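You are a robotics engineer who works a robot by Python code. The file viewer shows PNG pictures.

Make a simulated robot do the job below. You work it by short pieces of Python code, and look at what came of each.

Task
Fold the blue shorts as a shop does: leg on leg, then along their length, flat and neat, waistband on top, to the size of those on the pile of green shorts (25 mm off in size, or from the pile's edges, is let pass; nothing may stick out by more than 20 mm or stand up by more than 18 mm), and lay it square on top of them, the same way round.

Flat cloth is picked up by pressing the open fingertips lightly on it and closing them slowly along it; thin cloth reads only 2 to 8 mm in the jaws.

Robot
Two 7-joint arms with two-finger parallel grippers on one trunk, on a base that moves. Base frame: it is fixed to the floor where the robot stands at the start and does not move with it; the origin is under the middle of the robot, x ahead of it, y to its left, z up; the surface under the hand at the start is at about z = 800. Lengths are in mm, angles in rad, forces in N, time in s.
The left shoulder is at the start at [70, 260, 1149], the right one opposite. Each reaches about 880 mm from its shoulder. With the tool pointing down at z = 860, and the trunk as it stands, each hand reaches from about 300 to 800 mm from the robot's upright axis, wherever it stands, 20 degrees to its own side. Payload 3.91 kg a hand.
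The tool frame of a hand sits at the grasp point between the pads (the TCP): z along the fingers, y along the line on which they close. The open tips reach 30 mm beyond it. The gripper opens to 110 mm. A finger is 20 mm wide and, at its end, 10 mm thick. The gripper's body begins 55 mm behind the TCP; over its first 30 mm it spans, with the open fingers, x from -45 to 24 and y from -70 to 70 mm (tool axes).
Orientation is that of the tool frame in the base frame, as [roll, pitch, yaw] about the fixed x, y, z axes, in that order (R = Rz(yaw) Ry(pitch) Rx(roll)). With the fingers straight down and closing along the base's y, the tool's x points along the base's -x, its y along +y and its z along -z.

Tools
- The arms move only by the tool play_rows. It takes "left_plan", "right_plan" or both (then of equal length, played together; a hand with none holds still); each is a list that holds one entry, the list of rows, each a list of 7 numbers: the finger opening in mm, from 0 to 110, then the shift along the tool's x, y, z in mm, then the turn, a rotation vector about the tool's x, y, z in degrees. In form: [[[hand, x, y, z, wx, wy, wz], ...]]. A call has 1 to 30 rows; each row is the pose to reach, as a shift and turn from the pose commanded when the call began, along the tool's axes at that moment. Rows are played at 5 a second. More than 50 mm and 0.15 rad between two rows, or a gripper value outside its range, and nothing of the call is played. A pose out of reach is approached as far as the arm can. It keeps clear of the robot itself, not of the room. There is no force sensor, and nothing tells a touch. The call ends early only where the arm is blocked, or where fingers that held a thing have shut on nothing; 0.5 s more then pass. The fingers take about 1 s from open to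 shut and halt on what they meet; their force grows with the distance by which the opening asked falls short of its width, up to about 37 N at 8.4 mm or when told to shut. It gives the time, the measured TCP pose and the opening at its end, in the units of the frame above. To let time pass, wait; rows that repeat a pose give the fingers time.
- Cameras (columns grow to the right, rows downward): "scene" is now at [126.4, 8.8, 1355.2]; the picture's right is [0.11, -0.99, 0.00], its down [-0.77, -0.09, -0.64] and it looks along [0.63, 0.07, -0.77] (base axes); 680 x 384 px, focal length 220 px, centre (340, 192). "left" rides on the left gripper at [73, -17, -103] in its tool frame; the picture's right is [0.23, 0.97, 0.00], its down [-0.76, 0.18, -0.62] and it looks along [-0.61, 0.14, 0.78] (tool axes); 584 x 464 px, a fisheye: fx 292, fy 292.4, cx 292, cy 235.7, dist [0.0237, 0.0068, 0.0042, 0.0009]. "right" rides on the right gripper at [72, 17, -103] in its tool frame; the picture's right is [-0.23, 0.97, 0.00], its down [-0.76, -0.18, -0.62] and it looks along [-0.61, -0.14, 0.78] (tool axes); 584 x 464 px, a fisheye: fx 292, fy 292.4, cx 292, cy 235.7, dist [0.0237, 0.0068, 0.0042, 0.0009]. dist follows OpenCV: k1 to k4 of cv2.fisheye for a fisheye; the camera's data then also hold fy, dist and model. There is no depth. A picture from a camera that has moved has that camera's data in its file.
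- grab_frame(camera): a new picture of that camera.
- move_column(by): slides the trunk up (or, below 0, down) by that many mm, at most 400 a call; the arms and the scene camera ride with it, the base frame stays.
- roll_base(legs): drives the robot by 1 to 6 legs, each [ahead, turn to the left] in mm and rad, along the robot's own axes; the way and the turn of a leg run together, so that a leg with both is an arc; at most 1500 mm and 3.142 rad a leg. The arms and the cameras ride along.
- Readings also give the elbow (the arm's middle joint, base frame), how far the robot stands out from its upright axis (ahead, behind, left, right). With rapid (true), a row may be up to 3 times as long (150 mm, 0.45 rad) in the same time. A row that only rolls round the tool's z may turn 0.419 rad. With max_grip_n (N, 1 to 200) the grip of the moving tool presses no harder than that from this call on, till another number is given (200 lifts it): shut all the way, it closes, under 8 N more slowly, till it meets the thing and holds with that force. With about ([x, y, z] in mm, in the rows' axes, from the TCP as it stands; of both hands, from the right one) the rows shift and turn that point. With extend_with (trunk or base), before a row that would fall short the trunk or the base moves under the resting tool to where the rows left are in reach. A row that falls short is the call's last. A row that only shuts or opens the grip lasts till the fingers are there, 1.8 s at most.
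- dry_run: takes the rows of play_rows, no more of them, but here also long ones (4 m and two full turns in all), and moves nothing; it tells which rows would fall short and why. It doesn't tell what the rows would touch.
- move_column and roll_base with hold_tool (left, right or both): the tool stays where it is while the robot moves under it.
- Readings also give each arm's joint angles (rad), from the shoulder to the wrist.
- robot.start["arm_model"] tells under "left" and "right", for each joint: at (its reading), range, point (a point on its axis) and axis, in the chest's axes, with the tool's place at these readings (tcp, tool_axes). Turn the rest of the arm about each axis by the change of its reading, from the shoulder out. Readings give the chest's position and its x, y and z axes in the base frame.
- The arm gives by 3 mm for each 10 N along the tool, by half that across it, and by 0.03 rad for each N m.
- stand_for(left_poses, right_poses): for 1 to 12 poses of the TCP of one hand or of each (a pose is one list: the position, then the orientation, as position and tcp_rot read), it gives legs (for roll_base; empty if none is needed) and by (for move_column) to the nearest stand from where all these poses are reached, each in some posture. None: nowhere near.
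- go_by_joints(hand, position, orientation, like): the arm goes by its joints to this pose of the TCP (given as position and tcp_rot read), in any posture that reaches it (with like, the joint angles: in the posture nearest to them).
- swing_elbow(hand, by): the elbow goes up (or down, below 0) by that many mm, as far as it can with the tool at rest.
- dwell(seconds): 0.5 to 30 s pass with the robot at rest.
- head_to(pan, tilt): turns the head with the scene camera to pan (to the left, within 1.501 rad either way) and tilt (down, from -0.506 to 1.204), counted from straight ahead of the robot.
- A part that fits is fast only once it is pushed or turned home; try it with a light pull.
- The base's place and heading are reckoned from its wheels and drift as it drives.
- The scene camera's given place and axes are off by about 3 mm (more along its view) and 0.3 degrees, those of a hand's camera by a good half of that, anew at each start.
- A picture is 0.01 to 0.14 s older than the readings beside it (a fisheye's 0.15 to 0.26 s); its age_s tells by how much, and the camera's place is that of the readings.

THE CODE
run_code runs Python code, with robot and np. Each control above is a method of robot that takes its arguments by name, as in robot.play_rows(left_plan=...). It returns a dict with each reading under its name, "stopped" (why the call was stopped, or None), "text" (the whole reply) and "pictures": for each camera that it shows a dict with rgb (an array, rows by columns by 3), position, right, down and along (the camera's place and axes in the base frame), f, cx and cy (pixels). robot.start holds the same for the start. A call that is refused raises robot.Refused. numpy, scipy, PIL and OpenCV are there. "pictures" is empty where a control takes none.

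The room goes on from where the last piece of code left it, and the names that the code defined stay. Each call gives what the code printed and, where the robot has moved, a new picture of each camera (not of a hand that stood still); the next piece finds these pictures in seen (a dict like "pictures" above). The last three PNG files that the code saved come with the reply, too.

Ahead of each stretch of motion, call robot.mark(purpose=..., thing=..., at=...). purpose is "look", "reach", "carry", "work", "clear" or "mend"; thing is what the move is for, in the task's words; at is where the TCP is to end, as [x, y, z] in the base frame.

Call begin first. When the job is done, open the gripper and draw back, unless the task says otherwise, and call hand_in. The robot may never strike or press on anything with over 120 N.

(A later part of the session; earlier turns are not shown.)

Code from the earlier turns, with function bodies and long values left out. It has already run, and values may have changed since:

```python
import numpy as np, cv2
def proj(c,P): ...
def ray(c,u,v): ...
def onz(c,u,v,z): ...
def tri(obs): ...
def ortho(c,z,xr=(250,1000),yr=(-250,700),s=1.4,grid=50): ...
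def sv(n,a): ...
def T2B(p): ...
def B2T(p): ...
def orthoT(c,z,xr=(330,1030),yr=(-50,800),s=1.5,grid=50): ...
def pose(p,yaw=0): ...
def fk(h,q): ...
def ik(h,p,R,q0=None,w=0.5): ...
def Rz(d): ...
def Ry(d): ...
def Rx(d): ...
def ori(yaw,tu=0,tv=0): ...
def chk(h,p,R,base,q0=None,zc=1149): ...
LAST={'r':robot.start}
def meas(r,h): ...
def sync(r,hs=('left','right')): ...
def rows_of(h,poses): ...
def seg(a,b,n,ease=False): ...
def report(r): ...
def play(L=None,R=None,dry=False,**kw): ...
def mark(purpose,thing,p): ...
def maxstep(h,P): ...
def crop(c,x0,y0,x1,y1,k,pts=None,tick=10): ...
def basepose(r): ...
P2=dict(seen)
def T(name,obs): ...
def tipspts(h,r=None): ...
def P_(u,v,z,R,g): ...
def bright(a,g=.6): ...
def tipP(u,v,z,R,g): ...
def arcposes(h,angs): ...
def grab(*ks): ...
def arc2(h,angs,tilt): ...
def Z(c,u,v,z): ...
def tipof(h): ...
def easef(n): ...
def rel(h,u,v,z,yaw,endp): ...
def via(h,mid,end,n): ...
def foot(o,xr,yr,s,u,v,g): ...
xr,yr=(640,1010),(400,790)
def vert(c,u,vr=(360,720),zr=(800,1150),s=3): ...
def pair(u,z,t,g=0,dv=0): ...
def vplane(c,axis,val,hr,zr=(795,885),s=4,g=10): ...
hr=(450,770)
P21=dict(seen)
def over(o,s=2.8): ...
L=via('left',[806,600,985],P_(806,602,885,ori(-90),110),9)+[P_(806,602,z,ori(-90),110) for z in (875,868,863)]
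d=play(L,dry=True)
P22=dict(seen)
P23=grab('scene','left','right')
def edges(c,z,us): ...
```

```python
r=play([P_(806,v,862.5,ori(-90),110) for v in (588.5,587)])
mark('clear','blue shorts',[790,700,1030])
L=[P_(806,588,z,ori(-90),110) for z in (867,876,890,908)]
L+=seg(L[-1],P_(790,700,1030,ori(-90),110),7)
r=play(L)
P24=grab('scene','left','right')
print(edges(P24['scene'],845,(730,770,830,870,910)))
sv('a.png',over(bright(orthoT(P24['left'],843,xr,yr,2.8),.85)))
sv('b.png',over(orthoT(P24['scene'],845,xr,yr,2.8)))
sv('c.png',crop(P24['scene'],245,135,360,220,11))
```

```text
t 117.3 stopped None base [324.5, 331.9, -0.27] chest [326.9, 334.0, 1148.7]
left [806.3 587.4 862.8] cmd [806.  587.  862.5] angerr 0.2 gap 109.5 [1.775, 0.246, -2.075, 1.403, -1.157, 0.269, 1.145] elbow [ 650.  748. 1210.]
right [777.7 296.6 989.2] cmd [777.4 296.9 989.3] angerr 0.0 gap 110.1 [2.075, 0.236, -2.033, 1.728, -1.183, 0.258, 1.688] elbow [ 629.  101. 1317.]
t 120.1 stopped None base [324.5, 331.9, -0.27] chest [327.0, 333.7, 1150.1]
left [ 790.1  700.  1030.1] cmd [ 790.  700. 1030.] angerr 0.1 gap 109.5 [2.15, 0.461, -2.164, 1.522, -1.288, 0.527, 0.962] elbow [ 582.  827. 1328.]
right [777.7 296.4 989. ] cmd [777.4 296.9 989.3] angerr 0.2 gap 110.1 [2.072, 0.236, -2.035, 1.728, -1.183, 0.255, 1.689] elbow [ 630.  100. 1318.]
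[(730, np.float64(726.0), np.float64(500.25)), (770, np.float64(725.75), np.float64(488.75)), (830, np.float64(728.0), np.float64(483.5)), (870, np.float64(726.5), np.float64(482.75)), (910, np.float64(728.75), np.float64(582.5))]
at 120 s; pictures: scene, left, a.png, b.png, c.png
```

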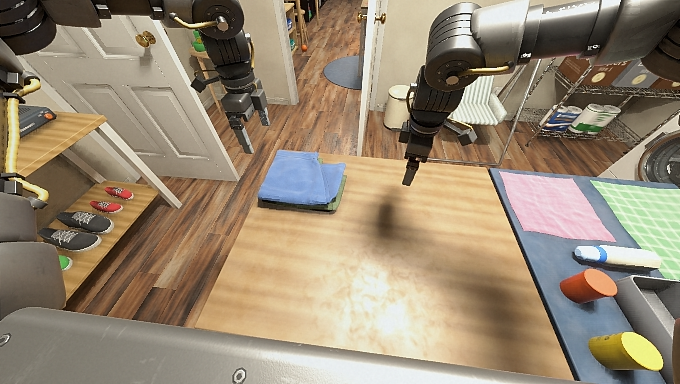

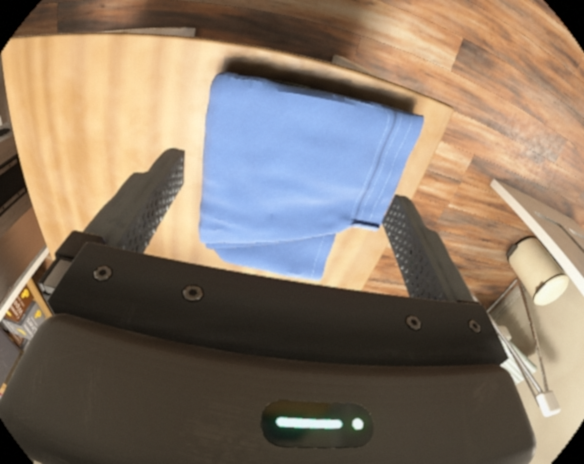

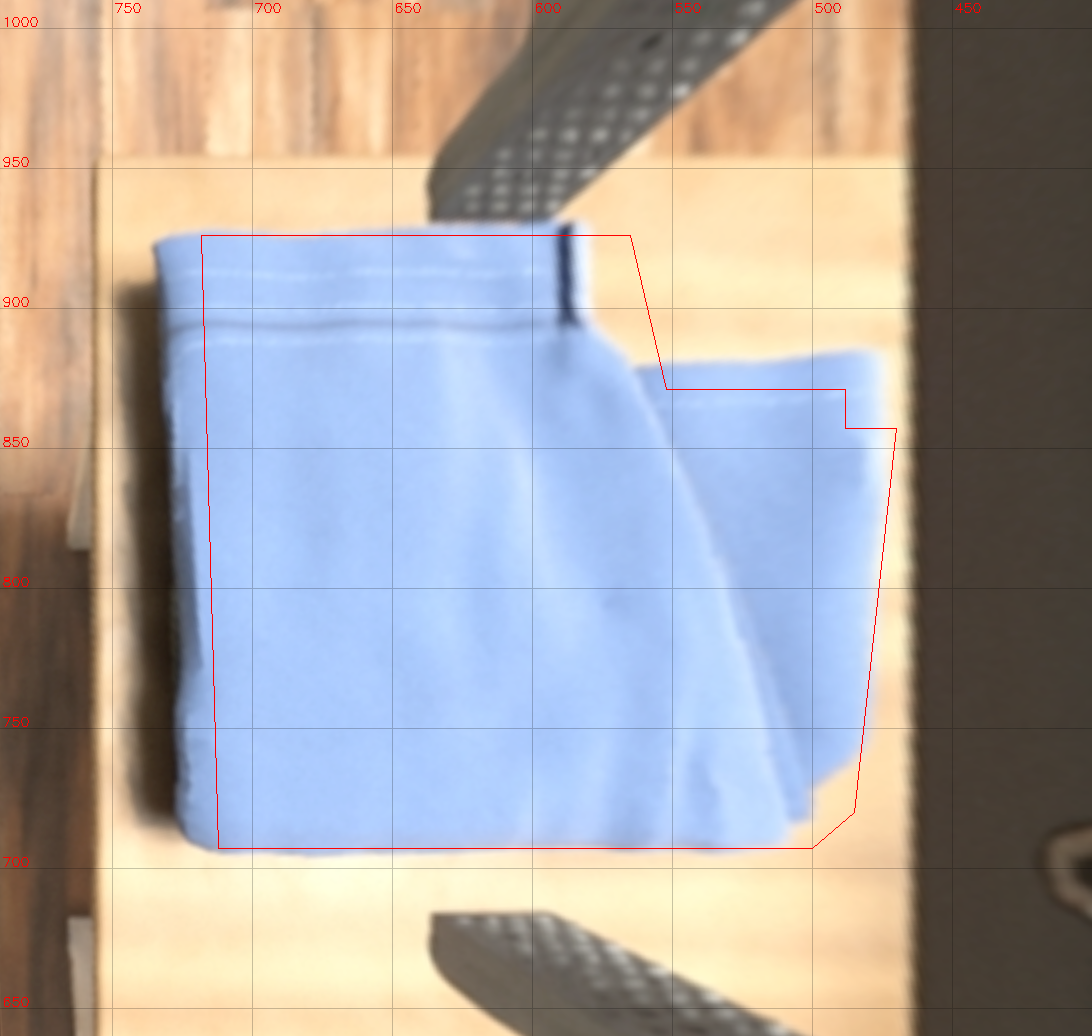

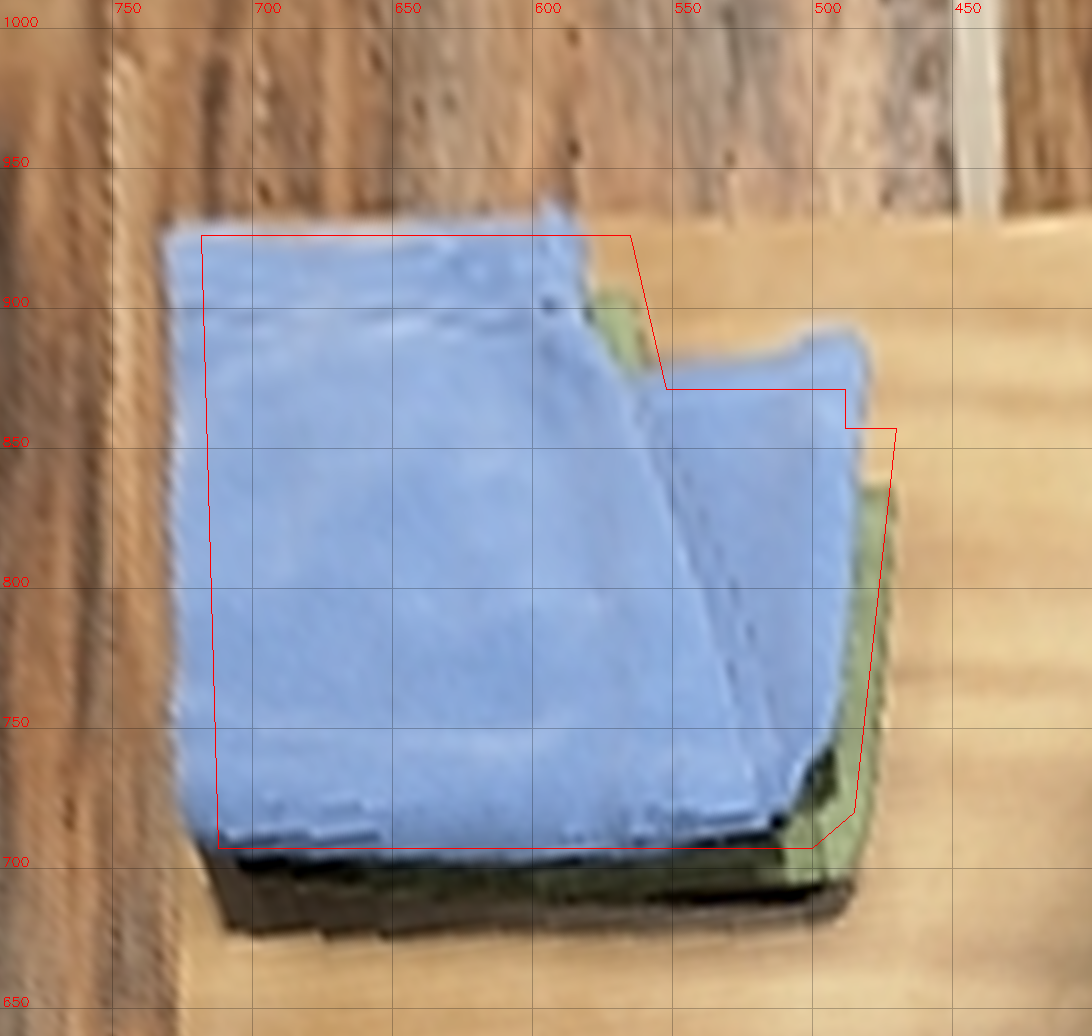

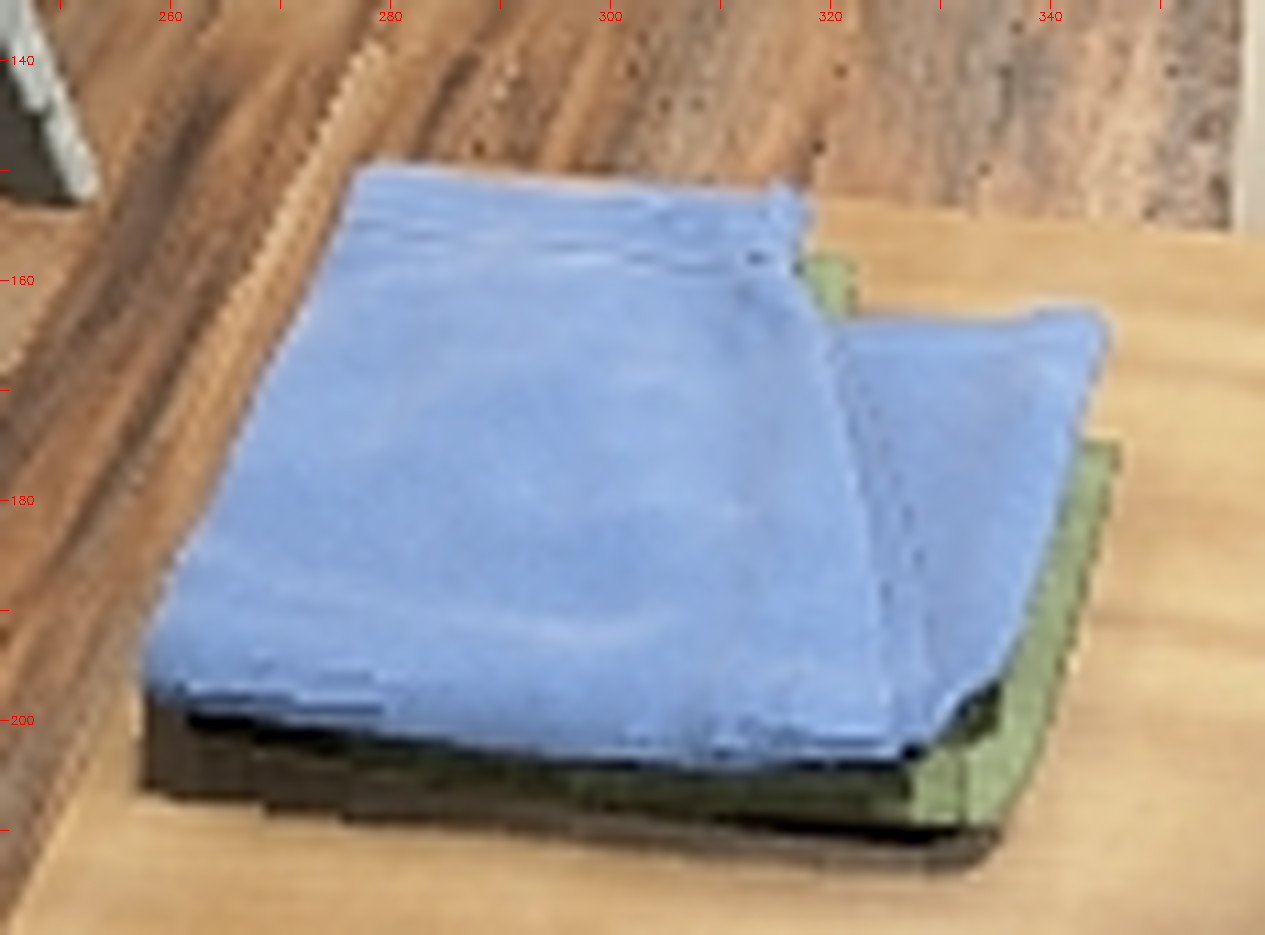

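```python
P25=grab('scene','left','right')
print(edges(P25['scene'],845,(730,770,830,870,910)))
sv('a.png',over(bright(orthoT(P25['left'],843,xr,yr,2.8),.85)))
sv('b.png',np.vstack([vplane(P25['scene'],'u',930,hr),vplane(P25['left'],'u',928,hr),vplane(P25['scene'],'u',884,hr),vplane(P25['left'],'u',882,hr)]))
sv('c.png',np.hstack([orthoT(P2['scene'],805,(380,1000),(-520,0),1.2),orthoT(P25['scene'],805,(380,1000),(-520,0),1.2)]))
report(LAST['r'])
```

```text
[(730, np.float64(726.25), np.float64(500.25)), (770, np.float64(725.75), np.float64(488.75)), (830, np.float64(728.0), np.float64(483.5)), (870, np.float64(726.5), np.float64(482.75)), (910, np.float64(729.0), np.float64(582.5))]
t 120.1 stopped None base [324.5, 331.9, -0.27] chest [327.0, 333.7, 1150.1]
left [ 790.1  700.  1030.1] cmd [ 790.  700. 1030.] angerr 0.1 gap 109.5 [2.15, 0.461, -2.164, 1.522, -1.288, 0.527, 0.962] elbow [ 582.  827. 1328.]
right [777.7 296.4 989. ] cmd [777.4 296.9 989.3] angerr 0.2 gap 110.1 [2.072, 0.236, -2.035, 1.728, -1.183, 0.255, 1.689] elbow [ 630.  100. 1318.]
at 120 s; pictures: a.png, b.png, c.png
```

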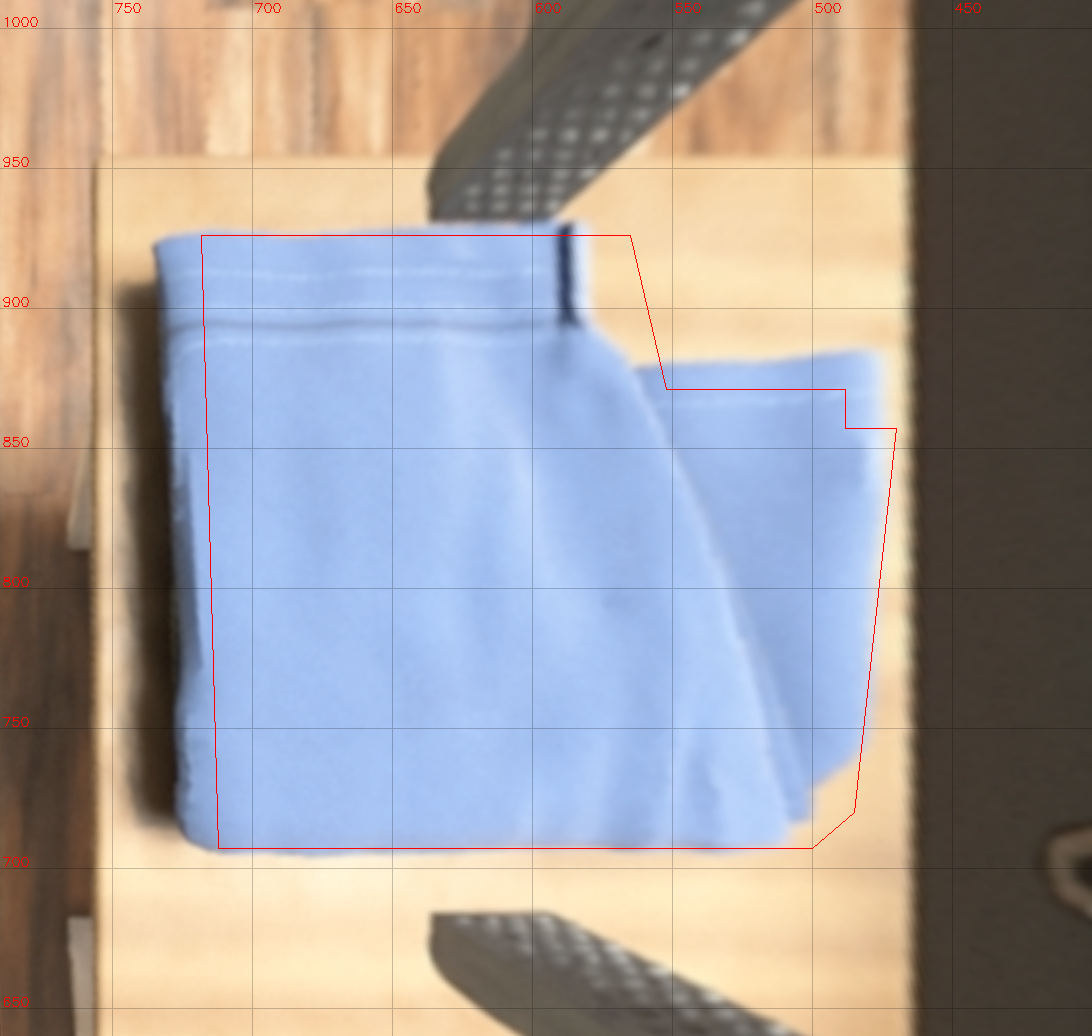

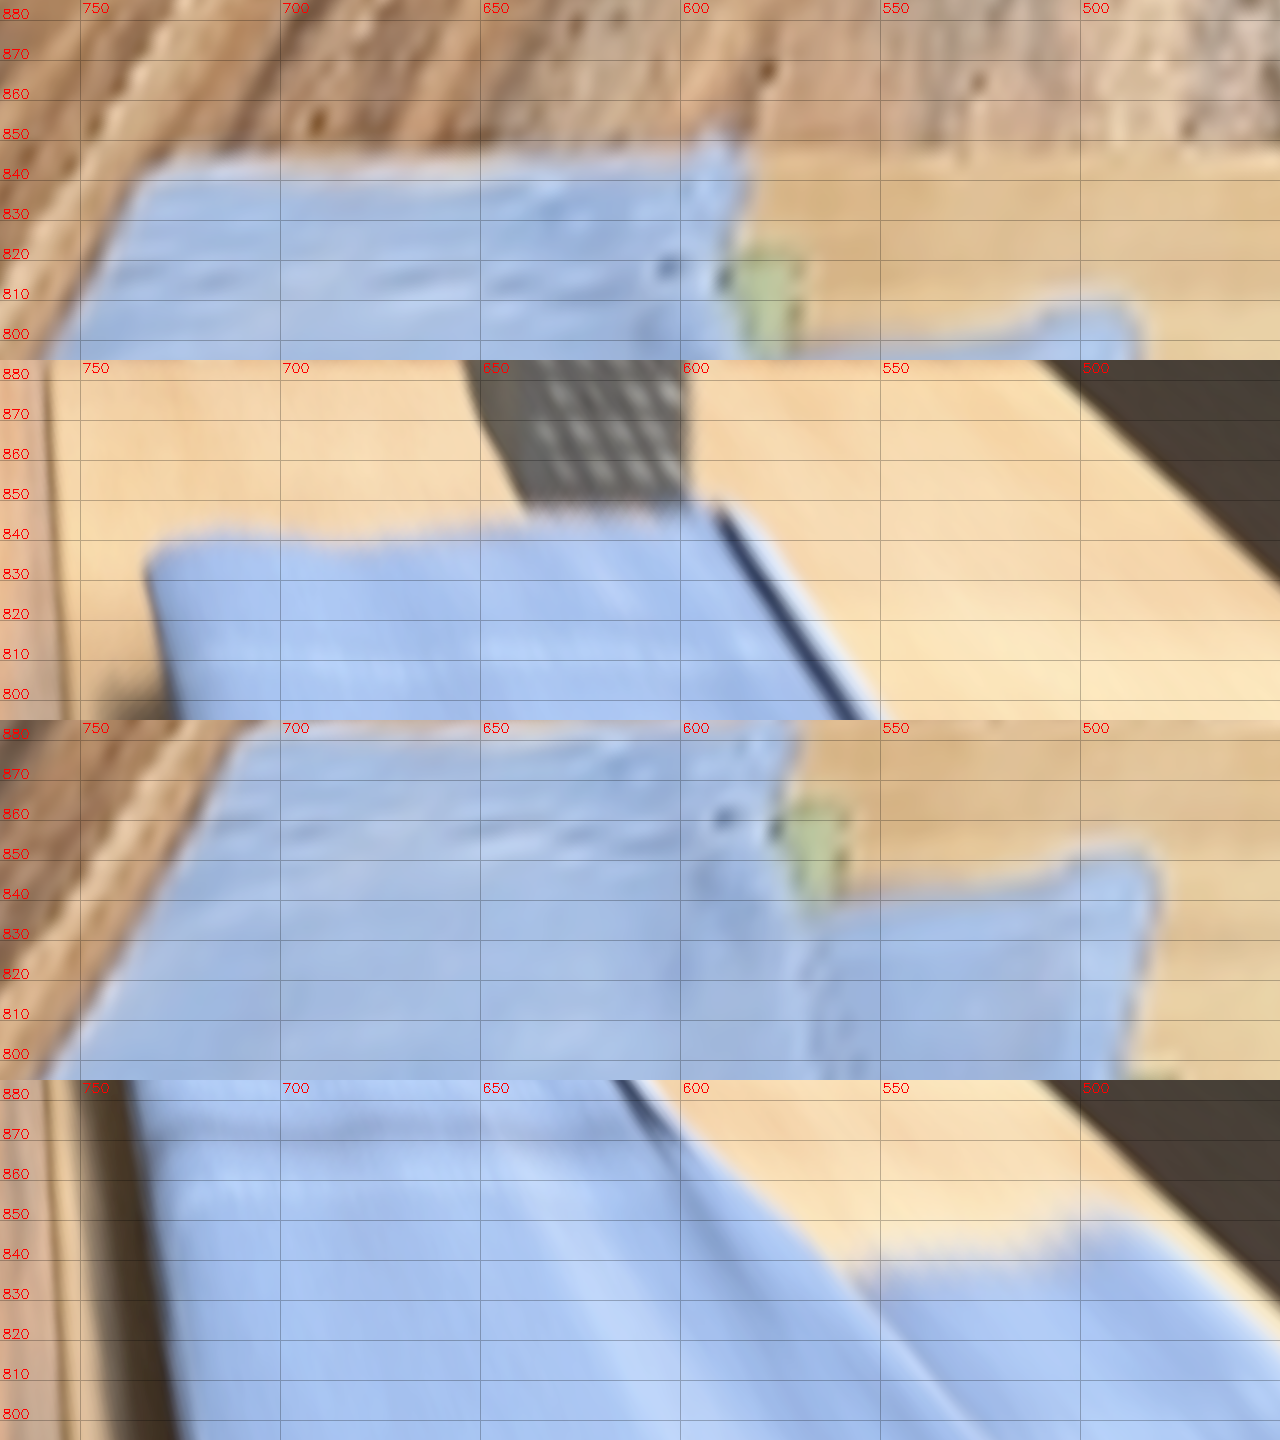

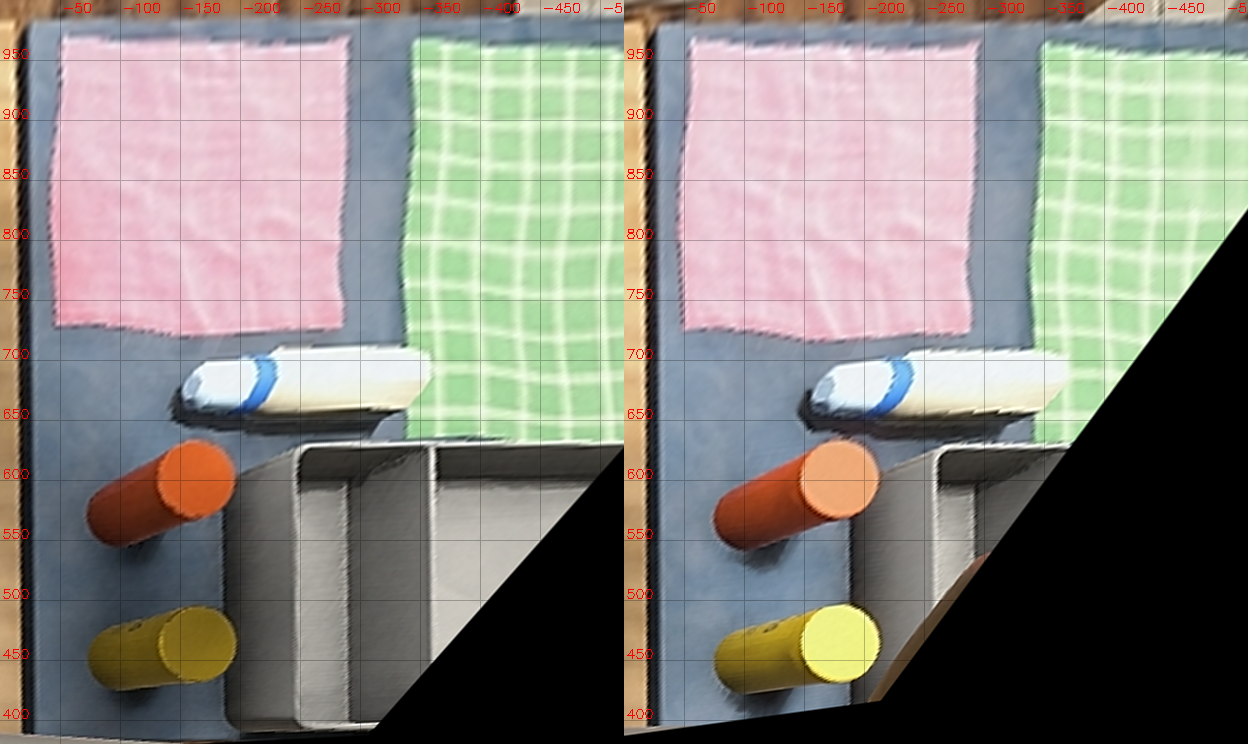

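Request:
hand_in()

```text
Handed in.
```

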